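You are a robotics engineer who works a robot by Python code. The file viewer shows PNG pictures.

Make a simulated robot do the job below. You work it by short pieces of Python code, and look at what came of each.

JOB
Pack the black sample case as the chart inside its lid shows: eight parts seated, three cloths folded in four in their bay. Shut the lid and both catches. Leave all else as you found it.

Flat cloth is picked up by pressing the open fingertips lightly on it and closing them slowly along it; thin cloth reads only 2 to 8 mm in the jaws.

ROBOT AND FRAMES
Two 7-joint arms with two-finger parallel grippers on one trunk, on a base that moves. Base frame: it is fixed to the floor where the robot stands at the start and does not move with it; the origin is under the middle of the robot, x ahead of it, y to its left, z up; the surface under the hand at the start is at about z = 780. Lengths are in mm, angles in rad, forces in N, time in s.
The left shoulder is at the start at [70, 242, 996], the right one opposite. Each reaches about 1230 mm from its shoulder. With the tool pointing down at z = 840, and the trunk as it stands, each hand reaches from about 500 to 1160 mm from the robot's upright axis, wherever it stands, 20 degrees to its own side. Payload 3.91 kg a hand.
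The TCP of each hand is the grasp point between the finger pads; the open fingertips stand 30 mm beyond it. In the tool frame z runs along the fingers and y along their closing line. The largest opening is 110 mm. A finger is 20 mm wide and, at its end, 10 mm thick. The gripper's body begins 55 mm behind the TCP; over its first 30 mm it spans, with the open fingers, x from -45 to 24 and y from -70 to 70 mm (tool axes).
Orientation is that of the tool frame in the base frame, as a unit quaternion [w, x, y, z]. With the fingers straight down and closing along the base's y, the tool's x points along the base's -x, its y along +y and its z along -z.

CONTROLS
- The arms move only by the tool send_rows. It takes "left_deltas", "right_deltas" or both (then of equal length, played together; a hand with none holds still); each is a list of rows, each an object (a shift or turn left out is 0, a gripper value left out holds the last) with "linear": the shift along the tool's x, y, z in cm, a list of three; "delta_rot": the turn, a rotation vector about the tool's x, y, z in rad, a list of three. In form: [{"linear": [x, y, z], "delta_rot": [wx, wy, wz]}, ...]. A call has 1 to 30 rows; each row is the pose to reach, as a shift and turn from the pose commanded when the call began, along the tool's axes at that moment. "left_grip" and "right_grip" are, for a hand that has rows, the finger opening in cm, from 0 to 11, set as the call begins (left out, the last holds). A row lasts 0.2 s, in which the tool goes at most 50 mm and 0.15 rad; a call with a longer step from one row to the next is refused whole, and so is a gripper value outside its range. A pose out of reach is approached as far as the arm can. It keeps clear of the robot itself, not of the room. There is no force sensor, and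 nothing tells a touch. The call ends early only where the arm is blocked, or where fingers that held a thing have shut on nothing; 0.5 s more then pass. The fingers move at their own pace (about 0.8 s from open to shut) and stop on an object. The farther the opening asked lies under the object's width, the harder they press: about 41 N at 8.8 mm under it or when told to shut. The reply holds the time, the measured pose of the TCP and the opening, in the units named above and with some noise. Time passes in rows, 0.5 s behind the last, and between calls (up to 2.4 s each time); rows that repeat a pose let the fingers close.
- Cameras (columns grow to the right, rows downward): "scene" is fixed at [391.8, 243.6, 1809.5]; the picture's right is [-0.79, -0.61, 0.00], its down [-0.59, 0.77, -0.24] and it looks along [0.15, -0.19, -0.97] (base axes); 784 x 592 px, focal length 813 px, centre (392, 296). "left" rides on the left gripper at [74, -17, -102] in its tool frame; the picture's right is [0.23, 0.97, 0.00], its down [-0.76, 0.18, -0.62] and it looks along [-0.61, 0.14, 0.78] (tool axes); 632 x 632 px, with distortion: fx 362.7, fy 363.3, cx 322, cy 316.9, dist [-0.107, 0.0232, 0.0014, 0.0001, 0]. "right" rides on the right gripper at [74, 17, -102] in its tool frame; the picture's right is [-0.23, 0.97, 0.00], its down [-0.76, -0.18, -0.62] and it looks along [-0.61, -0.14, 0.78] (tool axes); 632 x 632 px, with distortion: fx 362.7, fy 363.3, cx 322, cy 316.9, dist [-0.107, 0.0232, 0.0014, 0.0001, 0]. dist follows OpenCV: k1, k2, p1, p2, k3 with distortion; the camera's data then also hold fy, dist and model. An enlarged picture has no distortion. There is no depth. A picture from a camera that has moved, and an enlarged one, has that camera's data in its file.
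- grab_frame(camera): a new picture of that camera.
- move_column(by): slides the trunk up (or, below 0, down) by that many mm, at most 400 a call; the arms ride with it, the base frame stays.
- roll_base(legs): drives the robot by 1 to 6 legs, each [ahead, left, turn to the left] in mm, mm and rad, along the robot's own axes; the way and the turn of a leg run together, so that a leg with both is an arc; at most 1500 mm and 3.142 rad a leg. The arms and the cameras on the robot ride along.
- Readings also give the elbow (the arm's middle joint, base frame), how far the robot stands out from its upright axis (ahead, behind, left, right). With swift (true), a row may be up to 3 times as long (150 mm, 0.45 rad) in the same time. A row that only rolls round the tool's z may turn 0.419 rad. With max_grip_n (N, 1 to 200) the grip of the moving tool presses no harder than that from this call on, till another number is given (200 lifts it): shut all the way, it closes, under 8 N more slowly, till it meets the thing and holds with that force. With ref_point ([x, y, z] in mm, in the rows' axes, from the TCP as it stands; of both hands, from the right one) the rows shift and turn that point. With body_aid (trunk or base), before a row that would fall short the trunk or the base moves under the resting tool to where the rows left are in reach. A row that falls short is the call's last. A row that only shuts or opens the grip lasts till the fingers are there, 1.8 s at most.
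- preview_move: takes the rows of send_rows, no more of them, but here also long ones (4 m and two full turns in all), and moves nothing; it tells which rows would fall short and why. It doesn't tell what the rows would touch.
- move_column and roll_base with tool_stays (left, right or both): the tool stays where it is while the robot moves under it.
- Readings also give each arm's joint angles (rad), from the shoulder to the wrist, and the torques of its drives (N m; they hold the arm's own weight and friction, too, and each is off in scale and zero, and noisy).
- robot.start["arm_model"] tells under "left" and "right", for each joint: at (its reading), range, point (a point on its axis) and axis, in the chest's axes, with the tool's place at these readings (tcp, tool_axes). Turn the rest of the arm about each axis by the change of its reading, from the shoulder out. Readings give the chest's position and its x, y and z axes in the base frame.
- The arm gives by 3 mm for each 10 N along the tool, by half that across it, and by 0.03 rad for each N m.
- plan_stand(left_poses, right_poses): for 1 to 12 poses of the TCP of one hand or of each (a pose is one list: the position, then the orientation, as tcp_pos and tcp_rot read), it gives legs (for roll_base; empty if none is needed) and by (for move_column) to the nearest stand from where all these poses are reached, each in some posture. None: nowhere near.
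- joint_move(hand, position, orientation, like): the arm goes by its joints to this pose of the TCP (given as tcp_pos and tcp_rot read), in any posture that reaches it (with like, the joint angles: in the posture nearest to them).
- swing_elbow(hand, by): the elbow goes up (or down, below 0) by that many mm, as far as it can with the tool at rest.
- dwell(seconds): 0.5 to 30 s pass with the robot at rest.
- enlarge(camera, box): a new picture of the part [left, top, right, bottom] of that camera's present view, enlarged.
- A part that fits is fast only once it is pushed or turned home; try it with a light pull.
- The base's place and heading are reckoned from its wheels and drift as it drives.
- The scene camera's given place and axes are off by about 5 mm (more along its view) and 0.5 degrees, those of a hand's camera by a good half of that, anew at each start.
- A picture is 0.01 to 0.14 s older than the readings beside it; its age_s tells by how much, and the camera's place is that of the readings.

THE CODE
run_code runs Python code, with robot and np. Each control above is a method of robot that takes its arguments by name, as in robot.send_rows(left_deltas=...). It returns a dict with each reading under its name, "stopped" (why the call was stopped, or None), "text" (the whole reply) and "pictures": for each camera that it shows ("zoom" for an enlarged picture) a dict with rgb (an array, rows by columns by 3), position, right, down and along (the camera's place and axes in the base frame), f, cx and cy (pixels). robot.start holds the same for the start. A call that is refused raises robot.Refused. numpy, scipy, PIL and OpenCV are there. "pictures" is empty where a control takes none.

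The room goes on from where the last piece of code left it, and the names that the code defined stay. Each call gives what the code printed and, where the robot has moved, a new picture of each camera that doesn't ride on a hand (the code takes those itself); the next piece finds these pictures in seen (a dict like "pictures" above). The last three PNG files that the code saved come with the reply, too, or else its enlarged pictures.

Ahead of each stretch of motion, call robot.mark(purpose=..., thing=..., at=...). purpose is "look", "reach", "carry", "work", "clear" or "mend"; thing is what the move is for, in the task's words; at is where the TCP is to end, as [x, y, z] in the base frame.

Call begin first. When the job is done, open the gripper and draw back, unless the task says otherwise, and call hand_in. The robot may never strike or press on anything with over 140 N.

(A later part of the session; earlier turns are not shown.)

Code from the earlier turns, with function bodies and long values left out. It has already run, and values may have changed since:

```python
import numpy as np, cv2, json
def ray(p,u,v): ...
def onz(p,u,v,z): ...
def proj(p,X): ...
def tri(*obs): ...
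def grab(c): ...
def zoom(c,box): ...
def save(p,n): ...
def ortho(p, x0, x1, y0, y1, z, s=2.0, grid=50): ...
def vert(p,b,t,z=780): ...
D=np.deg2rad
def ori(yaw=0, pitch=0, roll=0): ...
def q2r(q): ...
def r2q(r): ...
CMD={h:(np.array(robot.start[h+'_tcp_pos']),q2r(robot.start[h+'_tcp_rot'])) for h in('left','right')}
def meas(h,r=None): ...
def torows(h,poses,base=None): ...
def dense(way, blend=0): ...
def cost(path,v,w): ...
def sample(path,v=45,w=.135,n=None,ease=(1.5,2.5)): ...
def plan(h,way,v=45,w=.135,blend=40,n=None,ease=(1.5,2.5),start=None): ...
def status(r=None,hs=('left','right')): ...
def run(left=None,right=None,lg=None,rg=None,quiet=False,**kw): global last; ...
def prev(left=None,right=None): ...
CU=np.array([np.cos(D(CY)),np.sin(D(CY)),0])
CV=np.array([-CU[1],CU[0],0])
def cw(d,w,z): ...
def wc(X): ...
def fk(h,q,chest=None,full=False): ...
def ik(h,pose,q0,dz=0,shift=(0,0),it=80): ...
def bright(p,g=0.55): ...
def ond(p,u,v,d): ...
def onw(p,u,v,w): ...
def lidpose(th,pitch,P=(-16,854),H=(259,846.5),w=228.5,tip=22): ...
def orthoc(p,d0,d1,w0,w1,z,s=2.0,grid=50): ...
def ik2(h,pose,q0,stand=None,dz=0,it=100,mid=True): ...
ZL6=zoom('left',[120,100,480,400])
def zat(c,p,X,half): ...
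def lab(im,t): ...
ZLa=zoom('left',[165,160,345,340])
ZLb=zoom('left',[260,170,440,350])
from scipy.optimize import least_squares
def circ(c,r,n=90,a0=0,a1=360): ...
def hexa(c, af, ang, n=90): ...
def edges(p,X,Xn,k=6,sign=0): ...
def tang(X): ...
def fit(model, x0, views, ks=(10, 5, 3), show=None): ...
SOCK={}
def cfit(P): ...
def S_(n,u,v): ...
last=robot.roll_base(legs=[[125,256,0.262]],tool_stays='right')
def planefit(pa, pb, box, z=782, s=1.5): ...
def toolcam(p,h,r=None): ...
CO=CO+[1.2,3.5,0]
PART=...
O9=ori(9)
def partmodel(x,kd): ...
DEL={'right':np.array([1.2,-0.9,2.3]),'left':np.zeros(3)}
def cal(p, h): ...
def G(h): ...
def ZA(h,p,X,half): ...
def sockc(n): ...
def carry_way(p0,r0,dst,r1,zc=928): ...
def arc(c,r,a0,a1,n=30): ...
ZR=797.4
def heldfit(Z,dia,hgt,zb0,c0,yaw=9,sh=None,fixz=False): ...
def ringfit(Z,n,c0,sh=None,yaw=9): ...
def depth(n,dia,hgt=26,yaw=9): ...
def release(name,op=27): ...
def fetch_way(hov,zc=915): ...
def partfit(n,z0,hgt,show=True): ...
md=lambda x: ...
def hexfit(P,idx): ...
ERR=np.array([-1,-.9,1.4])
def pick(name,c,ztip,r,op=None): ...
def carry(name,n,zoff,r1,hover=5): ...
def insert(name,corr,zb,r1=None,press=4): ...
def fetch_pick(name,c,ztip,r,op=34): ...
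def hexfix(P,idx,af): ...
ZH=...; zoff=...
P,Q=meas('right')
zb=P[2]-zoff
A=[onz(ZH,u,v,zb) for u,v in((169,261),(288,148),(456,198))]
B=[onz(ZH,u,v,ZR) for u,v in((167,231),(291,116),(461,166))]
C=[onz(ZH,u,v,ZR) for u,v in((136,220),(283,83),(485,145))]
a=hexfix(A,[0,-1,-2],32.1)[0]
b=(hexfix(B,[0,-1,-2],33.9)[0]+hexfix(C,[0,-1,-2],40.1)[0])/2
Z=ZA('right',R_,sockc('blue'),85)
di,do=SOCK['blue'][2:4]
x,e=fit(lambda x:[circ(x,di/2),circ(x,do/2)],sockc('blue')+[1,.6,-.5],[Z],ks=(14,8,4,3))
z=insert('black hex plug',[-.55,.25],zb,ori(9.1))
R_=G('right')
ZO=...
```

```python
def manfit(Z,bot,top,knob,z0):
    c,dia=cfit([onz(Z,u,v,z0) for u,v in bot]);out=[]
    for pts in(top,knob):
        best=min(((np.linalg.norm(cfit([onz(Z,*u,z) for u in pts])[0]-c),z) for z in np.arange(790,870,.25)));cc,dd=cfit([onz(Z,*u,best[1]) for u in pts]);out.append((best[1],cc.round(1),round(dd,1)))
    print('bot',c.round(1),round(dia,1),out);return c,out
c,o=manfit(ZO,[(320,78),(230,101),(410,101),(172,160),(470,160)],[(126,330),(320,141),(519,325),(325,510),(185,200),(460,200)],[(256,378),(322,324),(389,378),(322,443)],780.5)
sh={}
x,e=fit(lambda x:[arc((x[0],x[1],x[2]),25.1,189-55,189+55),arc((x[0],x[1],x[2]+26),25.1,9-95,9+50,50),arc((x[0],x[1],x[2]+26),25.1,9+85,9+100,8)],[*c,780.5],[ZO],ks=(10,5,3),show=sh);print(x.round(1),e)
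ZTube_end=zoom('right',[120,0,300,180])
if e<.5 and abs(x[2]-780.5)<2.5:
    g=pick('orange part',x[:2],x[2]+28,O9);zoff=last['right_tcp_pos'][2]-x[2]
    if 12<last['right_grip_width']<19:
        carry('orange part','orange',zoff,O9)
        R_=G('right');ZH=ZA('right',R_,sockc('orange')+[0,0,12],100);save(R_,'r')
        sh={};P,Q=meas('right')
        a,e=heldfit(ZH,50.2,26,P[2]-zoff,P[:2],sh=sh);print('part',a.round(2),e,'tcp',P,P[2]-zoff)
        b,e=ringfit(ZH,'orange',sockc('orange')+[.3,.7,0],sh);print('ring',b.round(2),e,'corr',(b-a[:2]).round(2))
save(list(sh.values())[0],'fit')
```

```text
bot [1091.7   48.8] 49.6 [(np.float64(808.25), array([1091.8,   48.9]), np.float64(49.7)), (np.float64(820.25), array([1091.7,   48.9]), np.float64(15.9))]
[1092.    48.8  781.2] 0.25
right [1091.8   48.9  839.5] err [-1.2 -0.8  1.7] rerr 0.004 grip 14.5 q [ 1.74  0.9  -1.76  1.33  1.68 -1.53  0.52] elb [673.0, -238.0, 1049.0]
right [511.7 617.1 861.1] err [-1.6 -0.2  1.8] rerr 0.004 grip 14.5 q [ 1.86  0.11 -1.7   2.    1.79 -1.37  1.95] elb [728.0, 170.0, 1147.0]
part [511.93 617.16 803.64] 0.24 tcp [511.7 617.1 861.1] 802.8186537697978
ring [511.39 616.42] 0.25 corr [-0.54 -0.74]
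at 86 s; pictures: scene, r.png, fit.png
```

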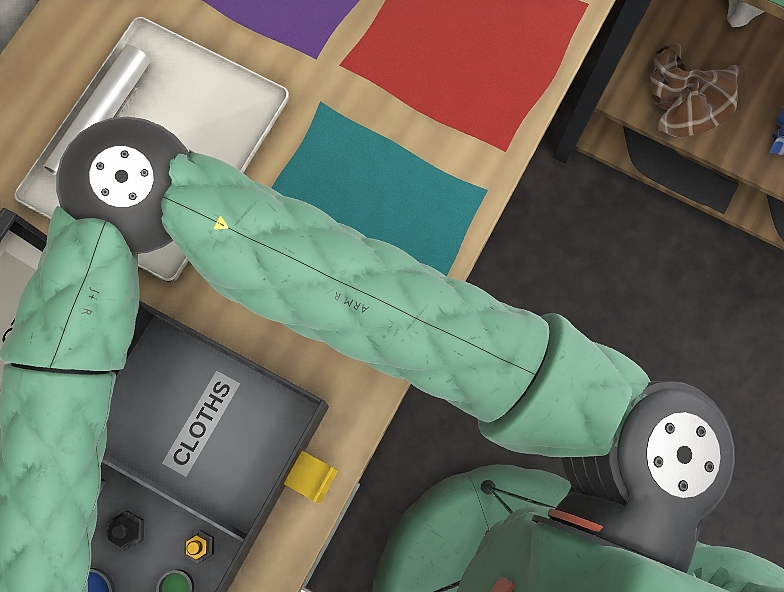

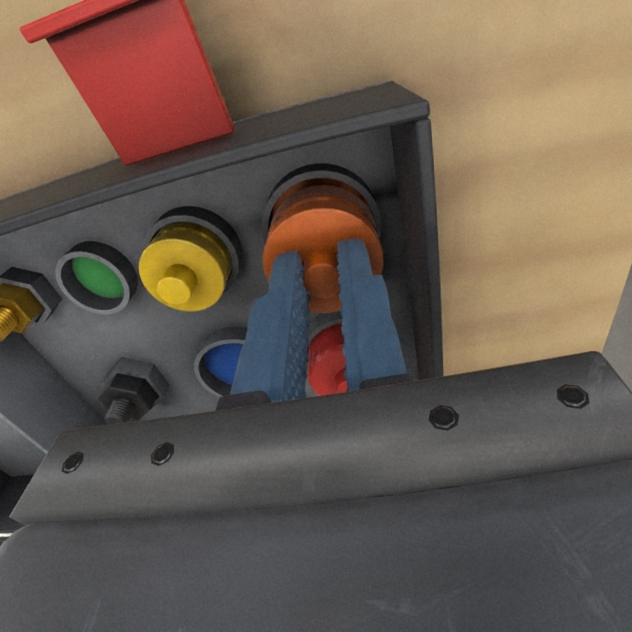

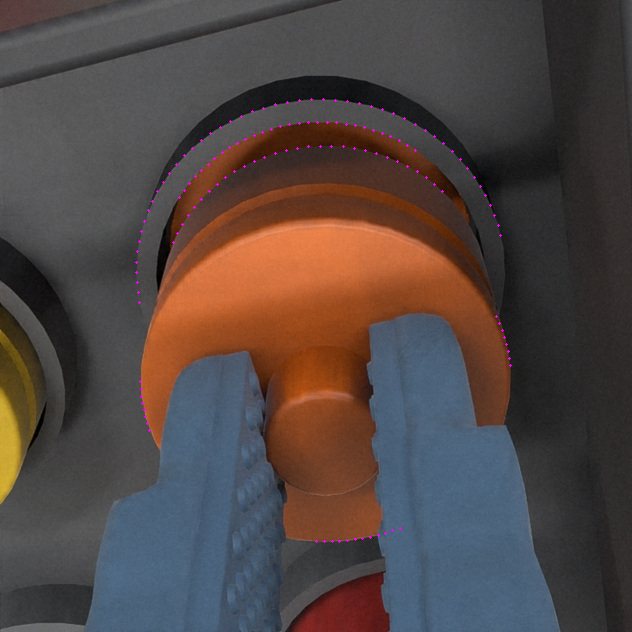

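```python
z=insert('orange part',[-.7,-.7],a[2]-.5);print('bottom at',z-zoff)
R_=G('right');save(ZA('right',R_,sockc('orange')+[0,0,12],100),'zh0')
def boxpts(x0,x1,y0,y1,z0,z1,s=10):
    g=np.stack(np.meshgrid(*[np.linspace(a,b,max(2,int((b-a)/s)+1)) for a,b in((x0,x1),(y0,y1),(z0,z1))],indexing='ij'),-1).reshape(-1,3)
    m=np.isclose(g[:,0],x0)|np.isclose(g[:,0],x1)|np.isclose(g[:,1],y0)|np.isclose(g[:,1],y1)|np.isclose(g[:,2],z0)|np.isclose(g[:,2],z1);return g[m]
def handpts(h,op):
    cy=17 if h=='right' else -17
    B=[boxpts(-45,24,-70,70,-115,-55),boxpts(52,100,cy-25,cy+25,-130,-82),boxpts(20,80,cy-12,cy+12,-150,-120)]
    B+=[circ((0,0,z),48,24) for z in range(-190,-110,10)]
    F=[boxpts(-10,10,*sorted((s*op/2,s*(op/2+10))),5,30,5) for s in(1,-1)]+[boxpts(-11,11,*sorted((s*op/2,s*(op/2+18))),-55,8,5) for s in(1,-1)]
    return np.vstack(B),np.vstack(F)
def sdbox(P,lo,hi):
    q=np.maximum(np.array(lo)-P,P-np.array(hi));return np.linalg.norm(np.maximum(q,0),axis=1)+np.minimum(q.max(1),0)
def tocase(X): X=np.atleast_2d(X)-CO;return np.c_[X@CU,X@CV,X[:,2]]
LID=99
def sdlid(X,th=None):
    th=D(LID if th is None else th);C=tocase(X);rd,rz=C[:,0]-261,C[:,2]-847;c,s=np.cos(th),np.sin(th)
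    L=np.c_[261+rd*c-rz*s,C[:,1],847+rd*s+rz*c]
    return np.minimum(sdbox(L,(-1,-1,847),(259,454,863)),sdbox(L,(-26,187,850),(0,270,859)))
def sdwalls(X):
    C=tocase(X);return np.min([sdbox(C,lo,hi) for lo,hi in(((-1,0,780),(7,454,847)),((251,0,780),(259,454,847)),((0,-1,780),(259,7,847)),((0,446,780),(259,454,847)),((0,182,780),(259,188,838)))],0)
def clear(h,pose,op=30,q0=None):
    B,F=handpts(h,op);X=pose[1].apply(np.vstack([B,F]))+pose[0]
    q,e,pts=ik2(h,pose,q0 if q0 is not None else last[h+'_joint angles'])
    wr=pose[0]+pose[1].apply([0,0,-190]);fa=wr+np.linspace(0,1,25)[:,None]*(pts[3]-wr)
    return dict(lid=round(sdlid(X).min()),arm=round(sdlid(fa).min()-60),wall=round(sdwalls(X).min()),e=round(e,3),q=q.round(2).tolist())
gc=np.array([882,261,813.])
for yaw in(80,100,115,130,145):
    for pit in(0,10,15,20,25):
        r=ori(yaw,pit);c=clear('right',(gc-r.apply([0,0,26]),r));print(yaw,pit,c)
for yaw in(9,40,60,80,100):
    r=ori(yaw,18);print('place',yaw,clear('right',(sockc('green')+[0,0,20]-r.apply([0,0,26]),r)))
```

```text
right [511.9 615.4 844. ] err [-0.7 -1.2  5.9] rerr 0.004 grip 14.5 q [ 1.84  0.11 -1.71  2.    1.77 -1.36  1.96] elb [730.0, 172.0, 1137.0]
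bottom at 785.7186537697978
80 0 {'lid': -4, 'arm': -13, 'wall': 54, 'e': np.float64(0.0), 'q': [1.77, 0.82, -1.77, 1.83, 1.69, -1.49, -0.14]}
80 10 {'lid': -5, 'arm': -4, 'wall': 49, 'e': np.float64(0.0), 'q': [1.75, 0.89, -1.75, 1.87, 1.7, -1.33, -0.17]}
80 15 {'lid': -5, 'arm': 6, 'wall': 48, 'e': np.float64(0.0), 'q': [1.74, 0.93, -1.74, 1.89, 1.71, -1.25, -0.19]}
80 20 {'lid': -6, 'arm': 18, 'wall': 47, 'e': np.float64(0.0), 'q': [1.73, 0.96, -1.74, 1.91, 1.72, -1.16, -0.21]}
80 25 {'lid': -4, 'arm': 32, 'wall': 45, 'e': np.float64(0.0), 'q': [1.73, 0.99, -1.74, 1.92, 1.74, -1.08, -0.24]}
100 0 {'lid': -4, 'arm': -13, 'wall': 56, 'e': np.float64(0.0), 'q': [1.75, 0.82, -1.75, 1.83, 1.68, -1.5, -0.49]}
100 10 {'lid': -5, 'arm': 7, 'wall': 57, 'e': np.float64(0.0), 'q': [1.72, 0.89, -1.71, 1.84, 1.75, -1.37, -0.55]}
100 15 {'lid': -4, 'arm': 20, 'wall': 58, 'e': np.float64(0.0), 'q': [1.7, 0.91, -1.7, 1.84, 1.79, -1.31, -0.58]}
100 20 {'lid': -1, 'arm': 34, 'wall': 59, 'e': np.float64(0.0), 'q': [1.68, 0.94, -1.68, 1.84, 1.83, -1.25, -0.62]}
100 25 {'lid': 2, 'arm': 50, 'wall': 60, 'e': np.float64(0.0), 'q': [1.66, 0.97, -1.67, 1.84, 1.88, -1.18, -0.66]}
115 0 {'lid': -7, 'arm': -13, 'wall': 52, 'e': np.float64(0.0), 'q': [1.74, 0.82, -1.74, 1.83, 1.68, -1.5, -0.75]}
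115 10 {'lid': -3, 'arm': 14, 'wall': 59, 'e': np.float64(0.0), 'q': [1.7, 0.87, -1.69, 1.81, 1.78, -1.41, -0.82]}
115 15 {'lid': 1, 'arm': 29, 'wall': 62, 'e': np.float64(0.001), 'q': [1.68, 0.9, -1.66, 1.8, 1.83, -1.37, -0.86]}
115 20 {'lid': 7, 'arm': 45, 'wall': 65, 'e': np.float64(0.0), 'q': [1.65, 0.92, -1.64, 1.79, 1.89, -1.33, -0.9]}
115 25 {'lid': 15, 'arm': 61, 'wall': 68, 'e': np.float64(0.0), 'q': [1.62, 0.94, -1.62, 1.78, 1.95, -1.29, -0.95]}
130 0 {'lid': -6, 'arm': -13, 'wall': 50, 'e': np.float64(0.0), 'q': [1.74, 0.83, -1.73, 1.83, 1.67, -1.51, -1.01]}
130 10 {'lid': 10, 'arm': 20, 'wall': 60, 'e': np.float64(0.0), 'q': [1.68, 0.86, -1.67, 1.79, 1.8, -1.46, -1.09]}
130 15 {'lid': 17, 'arm': 37, 'wall': 66, 'e': np.float64(0.0), 'q': [1.65, 0.87, -1.64, 1.77, 1.86, -1.45, -1.13]}
130 20 {'lid': 25, 'arm': 54, 'wall': 71, 'e': np.float64(0.0), 'q': [1.62, 0.89, -1.61, 1.75, 1.93, -1.43, -1.17]}
130 25 {'lid': 33, 'arm': 70, 'wall': 74, 'e': np.float64(0.0), 'q': [1.59, 0.9, -1.58, 1.72, 1.99, -1.42, -1.21]}
145 0 {'lid': 6, 'arm': -13, 'wall': 55, 'e': np.float64(0.0), 'q': [1.73, 0.83, -1.72, 1.83, 1.67, -1.52, -1.27]}
145 10 {'lid': 24, 'arm': 22, 'wall': 69, 'e': np.float64(0.0), 'q': [1.67, 0.84, -1.64, 1.77, 1.8, -1.52, -1.35]}
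145 15 {'lid': 32, 'arm': 40, 'wall': 76, 'e': np.float64(0.0), 'q': [1.63, 0.85, -1.61, 1.73, 1.87, -1.52, -1.39]}
145 20 {'lid': 39, 'arm': 57, 'wall': 77, 'e': np.float64(0.0), 'q': [1.6, 0.85, -1.58, 1.7, 1.94, -1.53, -1.42]}
145 25 {'lid': 47, 'arm': 75, 'wall': 77, 'e': np.float64(0.0), 'q': [1.57, 0.86, -1.55, 1.67, 2.01, -1.54, -1.45]}
place 9 {'lid': 198, 'arm': 128, 'wall': 23, 'e': np.float64(0.0), 'q': [1.97, 0.27, -1.83, 2.31, 1.49, -1.37, 2.15]}
place 40 {'lid': 166, 'arm': 131, 'wall': 10, 'e': np.float64(0.0), 'q': [1.9, 0.36, -1.79, 2.36, 1.4, -1.28, 1.6]}
place 60 {'lid': 151, 'arm': 132, 'wall': 6, 'e': np.float64(0.0), 'q': [1.85, 0.42, -1.75, 2.36, 1.41, -1.22, 1.21]}
place 80 {'lid': 145, 'arm': 128, 'wall': 7, 'e': np.float64(0.0), 'q': [1.8, 0.47, -1.72, 2.34, 1.47, -1.17, 0.78]}
place 100 {'lid': 143, 'arm': 118, 'wall': 12, 'e': np.float64(0.0), 'q': [1.75, 0.5, -1.68, 2.31, 1.57, -1.15, 0.35]}
at 88 s; pictures: scene, zh0.png
```

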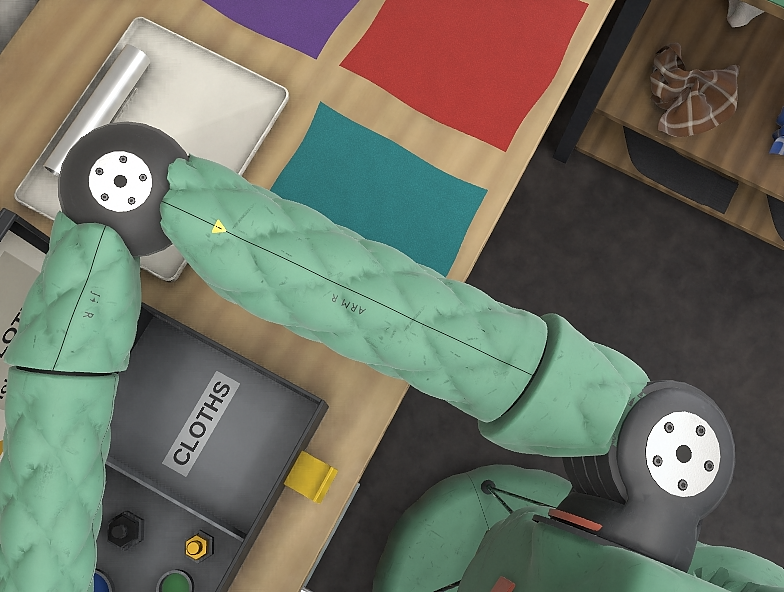

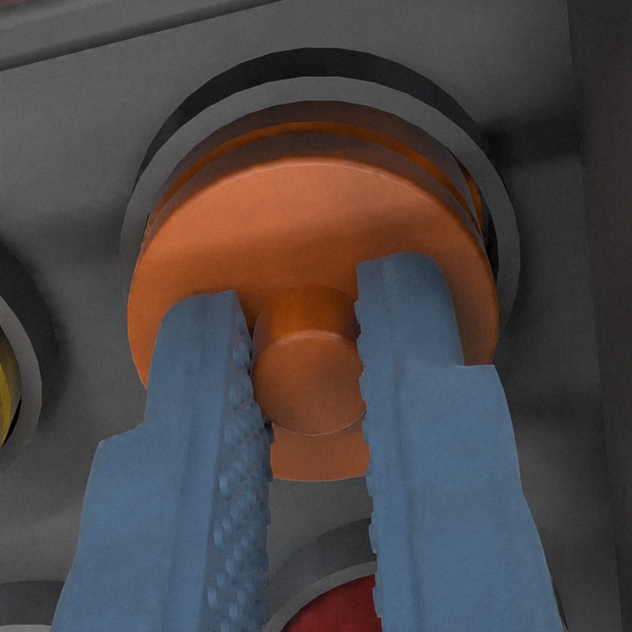

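```python
def checkpath(h,poses,op=30,start=None):
    q=np.array(last[h+'_joint angles']);o=[]
    for ps in poses:
        c=clear(h,ps,op,q);q=np.array(c['q']);o.append((c['lid'],c['arm'],c['wall'],c['e']))
    o=np.array(o);print('rows',len(o),'min lid/arm/wall',o[:,:3].min(0),'at',o[:,:3].argmin(0),'ik',o[:,3].max(),'q end',q);return o
release('orange part',24)
rg_=ori(145,14);gg=gc-rg_.apply([0,0,26])
hov=(gg-rg_.apply([0,0,30])+[0,0,5],rg_);p,r=CMD['right']
way=[(np.r_[p[:2],915],r),(cw(130,60,918),ori(70,6)),(cw(190,-130,915),ori(110,10)),(cw(380,-130,905),ori(140,14)),hov]
rows=plan('right',way,blend=[35,60,70,50]);o=checkpath('right',rows);pv=prev(right=rows[:30])
if o[:,:2].min()>20 and 'every row' in pv['text']:
    robot.mark(purpose='reach',thing='green part',at=hov[0].tolist())
    run(right=rows,rg=34)
    R14=G('right');save(R14,'r');ZO=ZA('right',R14,[882,261,800],70);save(ZO,'zo')
```

```text
rows 23 min lid/arm/wall [34. 39.  5.] at [22 22  0] ik 0.001 q end [ 1.64  0.85 -1.55  1.72  1.87 -1.59 -1.38]
every row is in reach
right [892.  252.2 874.1] err [-1.1 -1.   1.8] rerr 0.004 grip 34.5 q [ 1.65  0.86 -1.56  1.74  1.87 -1.59 -1.36] elb [688.0, -218.0, 1028.0]
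at 93 s; pictures: scene, r.png, zo.png
```

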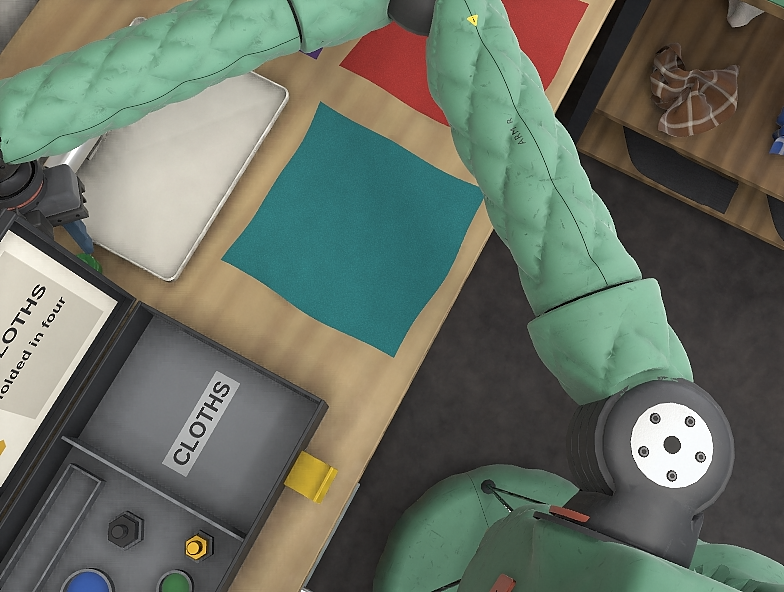

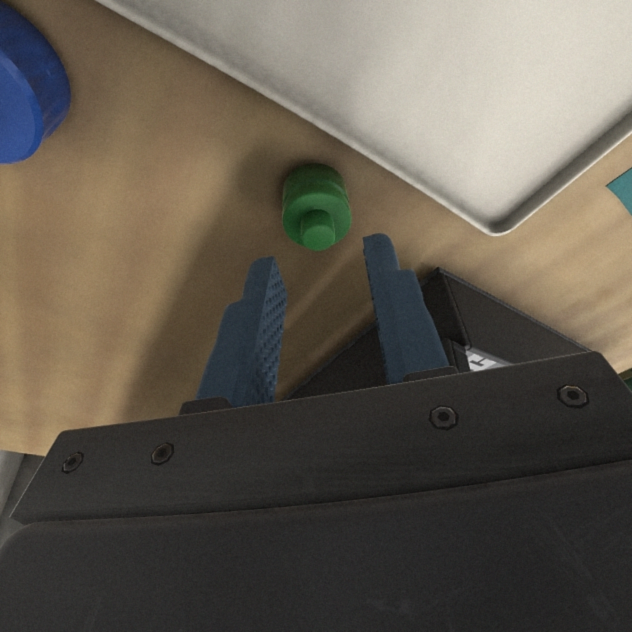

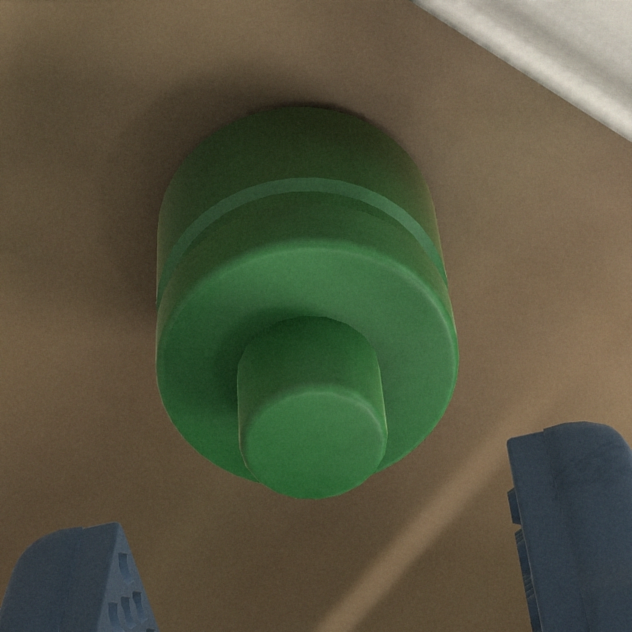

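```python
c,o=manfit(ZO,[(300,105),(220,127),(385,130),(170,185),(425,180)],[(156,360),(305,238),(459,350),(205,455),(420,440),(200,280),(410,272)],[(241,440),(312,389),(387,435),(312,499)],780.8)
m=145
x,e=fit(lambda x:[arc((x[0],x[1],x[2]),17.1,m+180-55,m+180+55),arc((x[0],x[1],x[2]+26),17.1,m+40,m+95,15),arc((x[0],x[1],x[2]+26),17.1,m-95,m-40,15),arc((x[0],x[1],x[2]+38.3),8,m-80,m+80,20)],[*c,780.8],[ZO],ks=(10,5,3));print(x.round(1),e)
bc,bd=cfit([onz(R14,u,v,780.8) for u,v in((25,20),(52,48),(68,80),(70,103))]);print('blue',bc,bd)
Zbl=cal(zoom('right',[0,0,170,170]),'right');save(Zbl,'zb')
if e<.6 and abs(x[2]-780.8)<2.5:
    kc=np.r_[x[:2],x[2]+34];g=(kc-rg_.apply([0,0,26])-ERR,rg_)
    robot.mark(purpose='reach',thing='green part',at=g[0].tolist())
    run(right=plan('right',[g],v=25),quiet=True);run(right=[g],rg=0,max_grip_n=35)
    zoff=last['right_tcp_pos'][2]-x[2]
    r1=ori(9,14);dst=np.r_[533.3,486,ZR+5+34]-r1.apply([0,0,26])-ERR
    way=[(g[0]+[10,-12,50],rg_),(cw(370,-125,915),ori(135,14)),(cw(185,-115,928),ori(100,14)),(np.r_[dst[:2],928],r1),(dst,r1)]
    rows=plan('right',way,blend=[25,50,70,45]);o=checkpath('right',rows,16);pv=prev(right=rows[:30])
    if 12<last['right_grip_width']<19 and o[:,:2].min()>20 and 'every row' in pv['text']:
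        robot.mark(purpose='carry',thing='green part',at=dst.tolist())
        run(right=rows)
        R_=G('right');ZH=ZA('right',R_,sockc('green')+[0,0,14],80);save(R_,'r');save(ZH,'zh')
```

```text
bot [882.6 262.4] 33.5 [(np.float64(807.5), array([882.6, 262.4]), np.float64(33.6)), (np.float64(820.25), array([882.6, 262.4]), np.float64(15.4))]
[883.1 262.  782. ] 0.62
blue [1024.20565626  300.01905482] 51.85591951052982
at 93 s; pictures: zb.png
```

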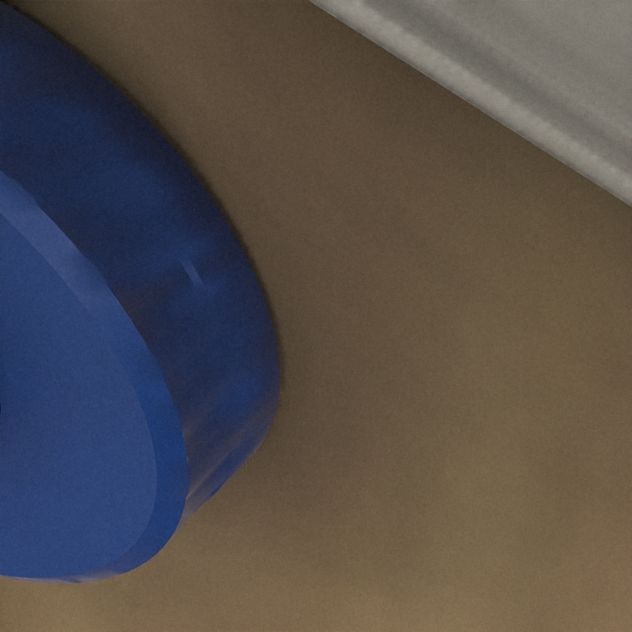

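```python
x=np.array([882.8,262.2,781.2])
kc=np.r_[x[:2],x[2]+34];g=(kc-rg_.apply([0,0,26])-ERR,rg_)
robot.mark(purpose='reach',thing='green part',at=g[0].tolist())
run(right=plan('right',[g],v=25),quiet=True);run(right=[g],rg=0,max_grip_n=35)
zoff=last['right_tcp_pos'][2]-x[2]
ZG=ZA('right',G('right'),[883,262,800],70)
r1=ori(9,14);dst=np.r_[533.3,486,ZR+5+34]-r1.apply([0,0,26])-ERR
way=[(g[0]+[10,-12,50],rg_),(cw(370,-125,915),ori(135,14)),(cw(185,-115,928),ori(100,14)),(np.r_[dst[:2],928],r1),(dst,r1)]
rows=plan('right',way,blend=[25,50,70,45]);o=checkpath('right',rows,16);pv=prev(right=rows[:30])
if 12<last['right_grip_width']<19 and o[:,:2].min()>20 and 'every row' in pv['text']:
    robot.mark(purpose='carry',thing='green part',at=dst.tolist())
    run(right=rows)
    R_=G('right');ZH=ZA('right',R_,sockc('green')+[0,0,14],80);save(R_,'r');save(ZH,'zh')
```

```text
right [887.9 258.9 840.6] err [-1.1 -0.6  1.6] rerr 0.005 grip 14.5 q [ 1.61  0.86 -1.56  1.76  1.84 -1.55 -1.36] elb [689.0, -216.0, 1011.0]
rows 23 min lid/arm/wall [33. 39. 32.] at [ 0  0 22] ik 0.001 q end [ 1.86  0.31 -1.7   2.28  1.54 -1.48  2.08]
every row is in reach
right [527.  485.4 862.2] err [-1.1 -0.5  2. ] rerr 0.006 grip 14.5 q [ 1.88  0.32 -1.7   2.31  1.54 -1.47  2.09] elb [740.0, 58.0, 1149.0]
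at 101 s; pictures: scene, r.png, zh.png
```

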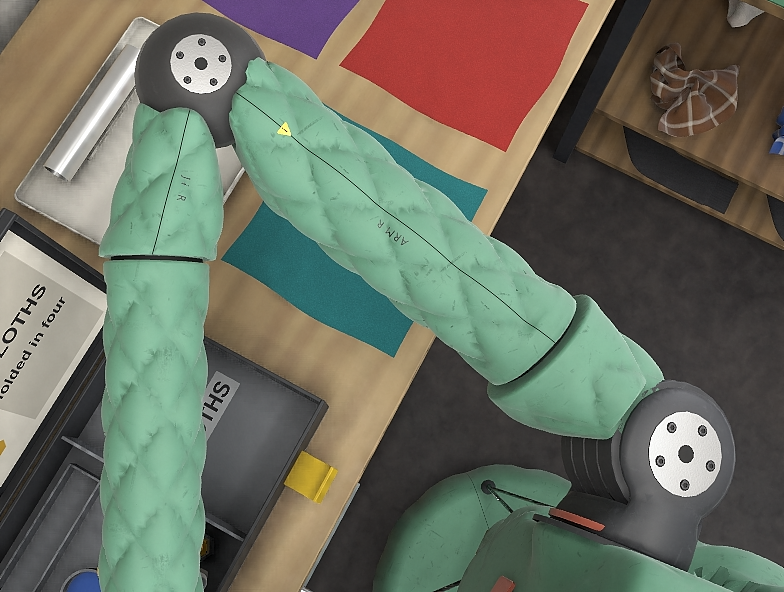

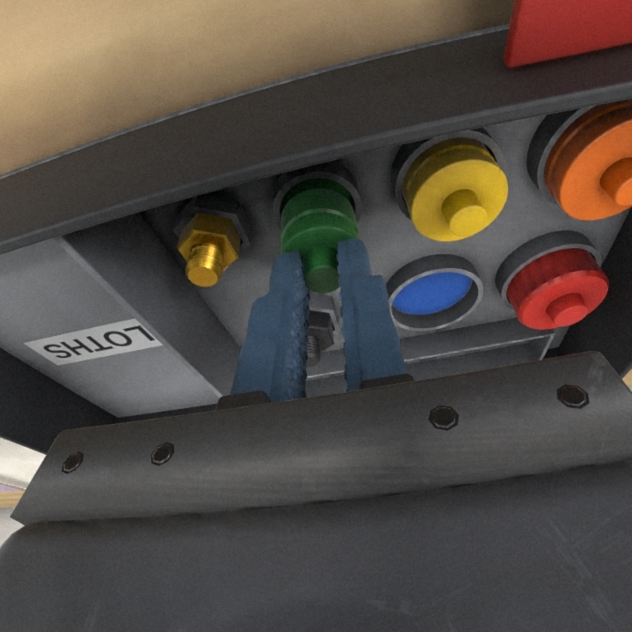

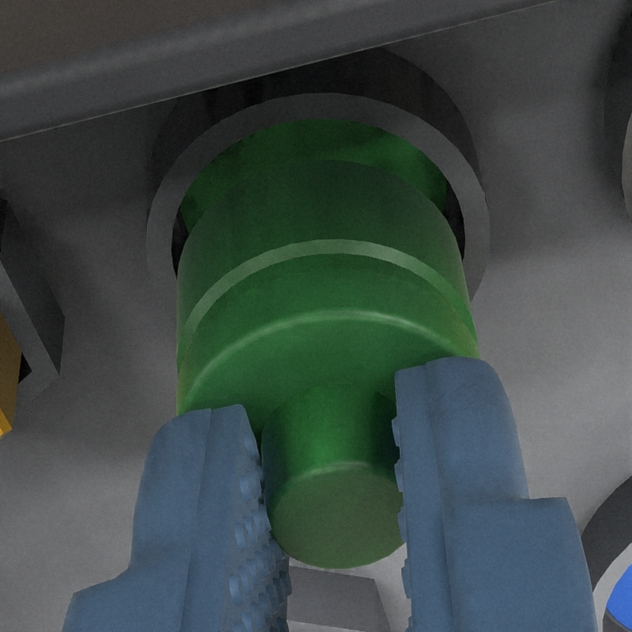

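```python
sh={};P,Q=meas('right');zb=P[2]-zoff
b,e=ringfit(ZH,'green',np.array([533.3,486]),sh);print('ring',b.round(2),e)
c,dia=cfit([onz(ZH,u,v,zb) for u,v in((320,159),(395,175),(440,210),(200,225),(182,255),(462,255))]);print('foot',c.round(2),dia,zb)
a,e=fit(lambda x:[arc((x[0],x[1],zb),17.05,189-75,189+75,50)],c,[ZH],ks=(6,4,3),show=sh);print('foot fit',a.round(2),e)
for Zx,zz,nm in((ZH,zb,'now'),):
    for hh in(15,16,17): print('groove',hh,cfit([onz(Zx,u,v,zz+hh) for u,v in((325,239),(240,262),(195,307),(420,259),(465,305))]))
    print('knob',cfit([onz(Zx,u,v,zz+38.5) for u,v in((335,568),(275,535),(398,548),(340,460),(285,478))]))
print('expected',(P+Q.apply([0,0,26])).round(2))
save(bright({'rgb':list(sh.values())[0]}),'fit')
```

```text
ring [532.84 486.34] 0.24
foot [533.83 486.44] 34.172361194781615 802.8000000000001
foot fit [533.63 486.17] 0.43
groove 15 (array([533.0891796 , 486.37292119]), np.float64(33.78233837267508))
groove 16 (array([532.23578447, 486.37408446]), np.float64(33.50763611171821))
groove 17 (array([531.38238933, 486.37524774]), np.float64(33.2329338507277))
knob (array([533.27123939, 486.71553721]), np.float64(16.049702344246928))
expected [533.28 486.52 836.99]
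at 101 s; pictures: fit.png
```

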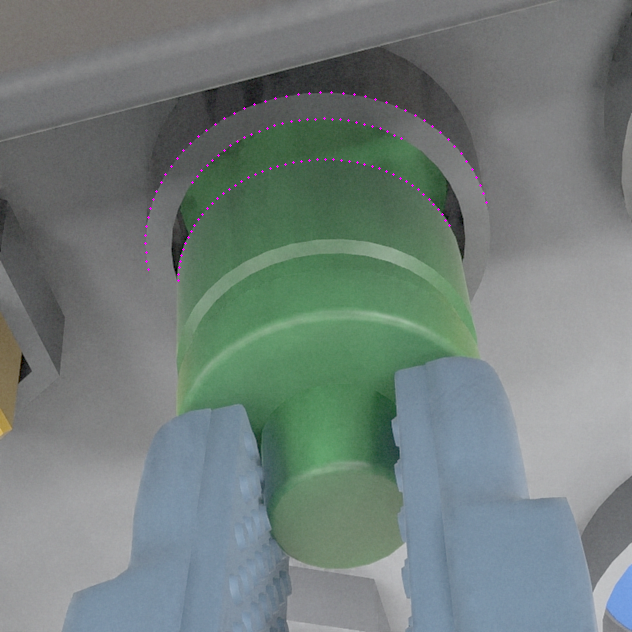

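```python
z=insert('green part',[-.55,0],zb);print('bottom at',z-zoff)
R_=G('right');save(ZA('right',R_,sockc('green')+[0,0,12],80),'zh0')
if z-zoff<788:
    release('green part',25)
    p,r=CMD['right'];rb=ori(25)
    hov=(np.array([1025,300,876.]),rb)
    way=[(np.r_[p[:2],915],r),(cw(150,-125,915),ori(15,5)),(cw(440,-150,905),rb),(hov[0]+[0,-10,20],rb),hov]
    rows=plan('right',way,blend=[35,80,80,30]);o=checkpath('right',rows);pv=prev(right=rows[:30])
    if o[:,:2].min()>20 and 'every row' in pv['text']:
        robot.mark(purpose='reach',thing='blue part',at=hov[0].tolist())
        run(right=rows,rg=38)
        R15=G('right');save(R15,'r');ZO=ZA('right',R15,[1025,300,803],80);save(ZO,'zo')
```

```text
right [526.2 484.9 845.1] err [-1.3 -1.   5.7] rerr 0.007 grip 14.5 q [ 1.86  0.31 -1.72  2.31  1.5  -1.46  2.11] elb [743.0, 62.0, 1138.0]
bottom at 785.7
rows 23 min lid/arm/wall [58. 67. 31.] at [13 22  0] ik 0.001 q end [ 1.75  0.63 -1.73  1.4   1.73 -1.54  0.58]
every row is in reach
right [1024.6  299.7  877.2] err [-0.4 -0.3  1.2] rerr 0.006 grip 37.5 q [ 1.75  0.65 -1.71  1.42  1.72 -1.56  0.6 ] elb [729.0, -114.0, 1074.0]
at 108 s; pictures: scene, zh0.png, r.png, zo.png
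```

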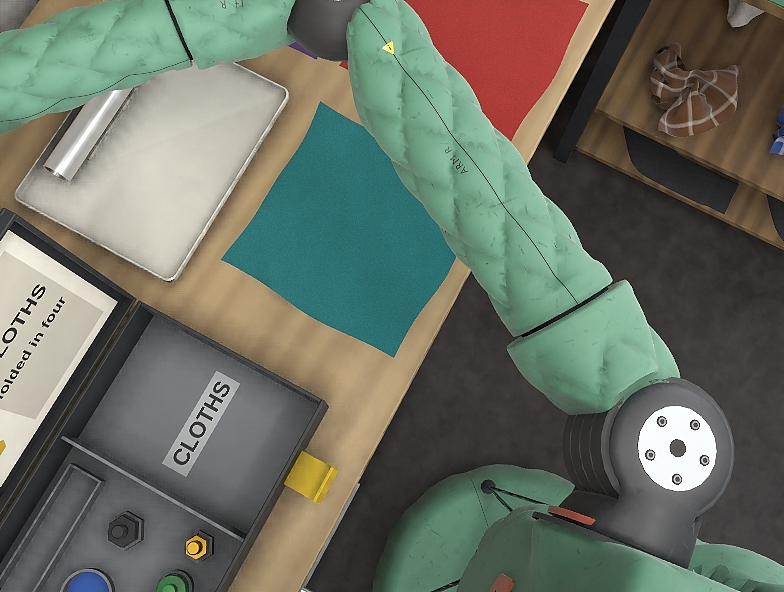

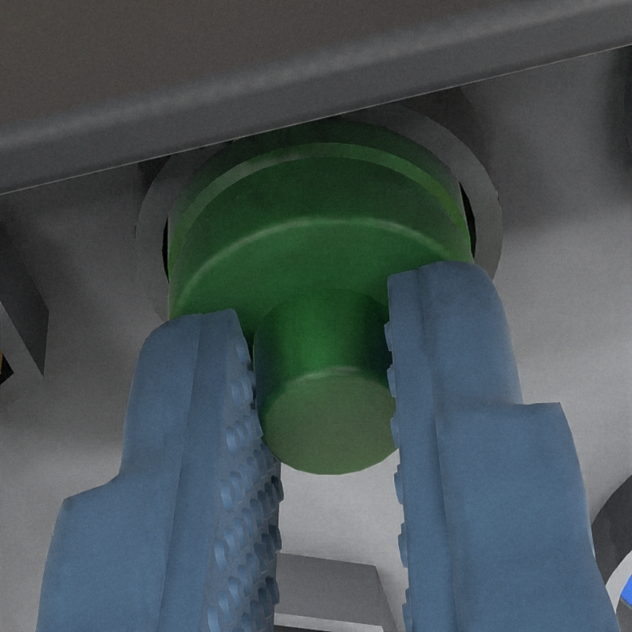

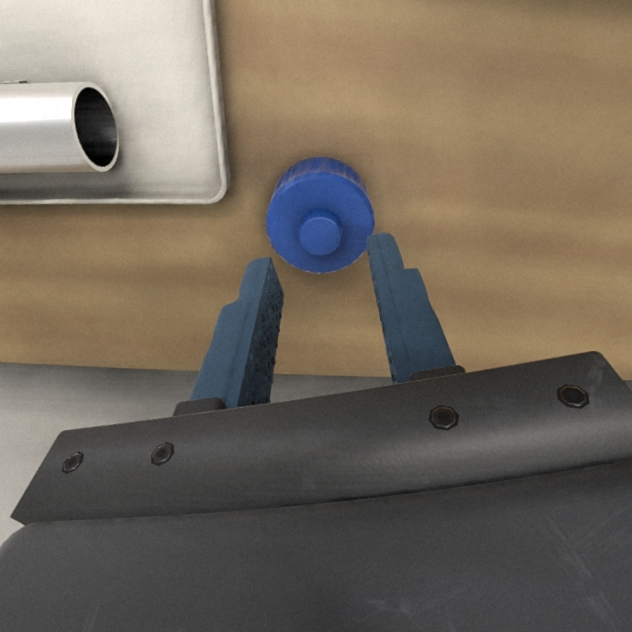

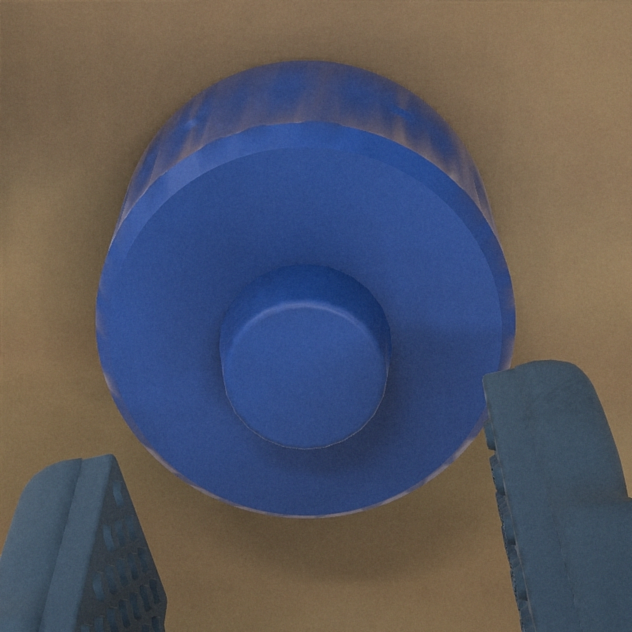

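```python
ZTube_l=cal(zoom('right',[0,50,160,210]),'right');save(ZTube_l,'zt')
c,o=manfit(ZO,[(305,60),(215,88),(400,88),(155,140),(455,135)],[(96,320),(305,122),(516,320),(305,518),(165,178),(450,178)],[(222,375),(305,300),(388,372),(305,449)],781)
x=np.r_[(c+o[0][1]+o[1][1])/3,781]
g=pick('blue part',x[:2],x[2]+30.6,rb);zoff=last['right_tcp_pos'][2]-x[2]
dst=np.r_[609.8,555.7,ZR+5+zoff]-ERR
way=[(g[0]+[0,-5,55],rb),(cw(440,-150,915),rb),(cw(150,-125,928),ori(15)),(np.r_[dst[:2],928],O9),(dst,O9)]
rows=plan('right',way,blend=[25,80,80,45]);o=checkpath('right',rows,20);pv=prev(right=rows[:30])
if 16<last['right_grip_width']<23 and o[:,:2].min()>20 and 'every row' in pv['text']:
    robot.mark(purpose='carry',thing='blue part',at=dst.tolist())
    run(right=rows)
    R16=G('right');ZH=ZA('right',R16,sockc('blue')+[0,0,12],100);save(R16,'r')
    sh={};P,Q=meas('right');zb=P[2]-zoff
    a,e=fit(lambda x:[arc((x[0],x[1],zb),26.5,189-55,189+55)],P[:2],[ZH],ks=(8,4,3),show=sh);print('part bottom',a.round(2),e,'tcp',P)
    a2,e=fit(lambda x:[arc(x,26.9,189-90,189+90,50),arc(x,26.9,9-12,9+12,12)],[*P[:2],zb+29],[ZH],ks=(6,4,3),show=sh);print('part chamfer',a2.round(2),e,zb+29)
    b,e=ringfit(ZH,'blue',np.array([609.8,555.7]),sh);print('ring',b.round(2),e,'corr',(b-a[:2]).round(2))
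    save(list(sh.values())[0],'fit')
```

```text
bot [1024.7  298.5] 53.0 [(np.float64(809.5), array([1024.7,  298.5]), np.float64(53.8)), (np.float64(820.25), array([1024.7,  298.3]), np.float64(20.2))]
right [1025.6  298.3  842.3] err [-0.1 -1.   2.1] rerr 0.006 grip 20.0 q [ 1.71  0.65 -1.71  1.43  1.69 -1.52  0.59] elb [731.0, -116.0, 1054.0]
rows 24 min lid/arm/wall [58. 59. 51.] at [ 8 23 13] ik 0.001 q end [ 1.82  0.28 -1.71  1.97  1.77 -1.42  1.77]
every row is in reach
right [609.6 556.  863.9] err [-1.2 -0.6  1.6] rerr 0.002 grip 20.0 q [ 1.83  0.29 -1.7   1.99  1.77 -1.42  1.78] elb [746.0, 74.0, 1128.0]
part bottom [609.03 555.79] 0.43 tcp [609.6 556.  863.9]
part chamfer [608.63 555.9  832.21] 0.22 831.6
ring [609.76 555.72] 0.24 corr [ 0.72 -0.07]
at 116 s; pictures: scene, zt.png, r.png, fit.png
```

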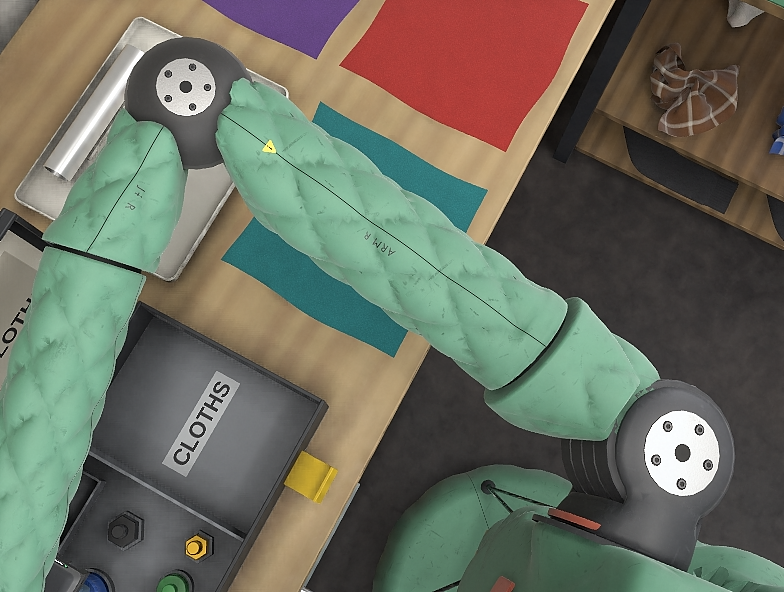

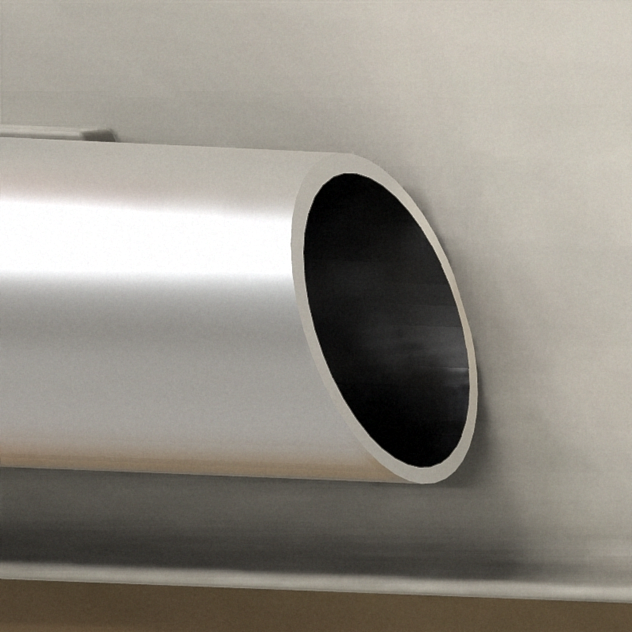

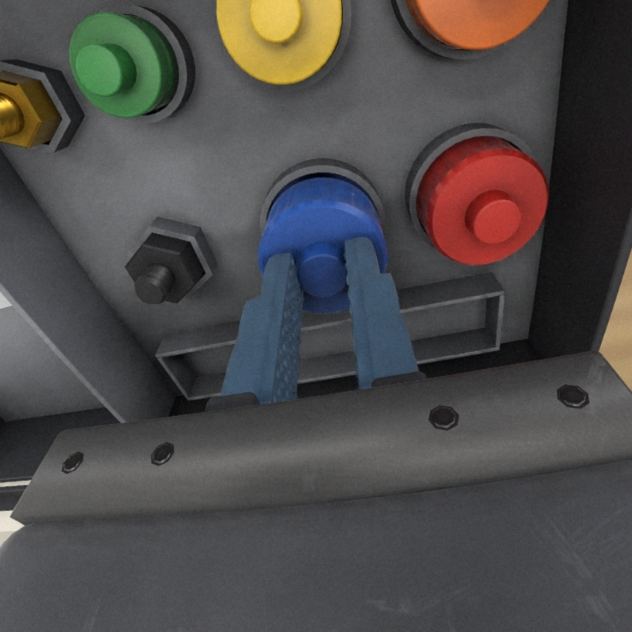

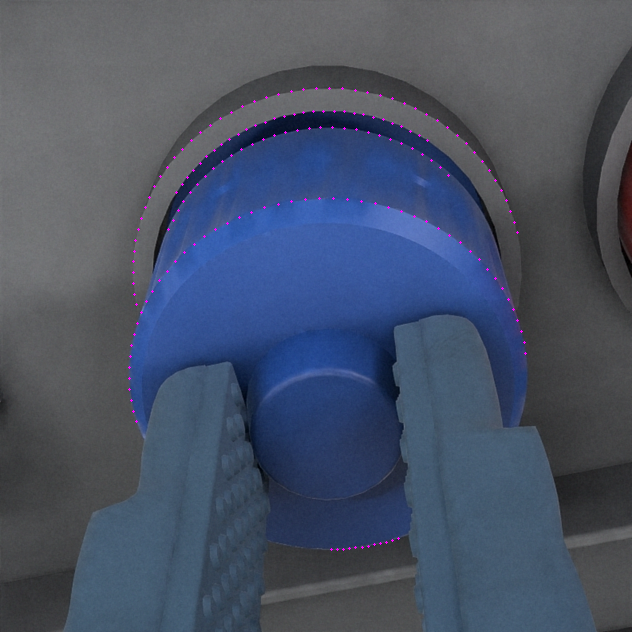

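```python
ZCr=cal(zoom('right',[135,310,241,416]),'right');ZCl=cal(zoom('right',[430,255,536,361]),'right')
save(np.hstack([bright(ZCr),bright(ZCl)]),'zc')
z=insert('blue part',[.9,-.1],zb);print('bottom at',z-zoff)
R_=G('right');save(ZA('right',R_,sockc('blue')+[0,0,12],100),'zh0')
ZTube_r=dict(ZTube_end);ZTube_r['position']=ZTube_end['position']+O9.apply(DEL['right']);save(ZTube_r,'ztr')
def vcirc(c,r,yaw,n=60,a0=0,a1=360):
    t=D(np.linspace(a0,a1,n,endpoint=False))[:,None];u=np.array([np.cos(D(yaw)),np.sin(D(yaw)),0]);return np.array(c)+r*(np.cos(t)*u+np.sin(t)*[0,0,1])
pts=[(345,152),(291,250),(330,400),(425,483),(478,385),(440,235),(305,180),(465,460)]
def rs(x):
    C=proj(ZTube_l,vcirc([x[0],x[1],784.5+x[2]],x[2],x[3],720));return [np.linalg.norm(C-p,axis=1).min() for p in pts]+[(x[3]-9)*.5]
s=least_squares(rs,[1010,185,19,9],diff_step=1e-3);print(s.x.round(1),np.round(s.fun,1))
```

```text
right [610.6 555.9 846.8] err [-1.1 -0.6  5.1] rerr 0.002 grip 20.0 q [ 1.81  0.29 -1.72  1.99  1.74 -1.4   1.78] elb [748.0, 76.0, 1117.0]
bottom at 785.5
[998.  189.5  19.2   8.7] [ 1.2  0.9  1.4  2.   0.1  2.1  0.9  1.4 -0.2]
at 117 s; pictures: scene, zc.png, zh0.png, ztr.png
```

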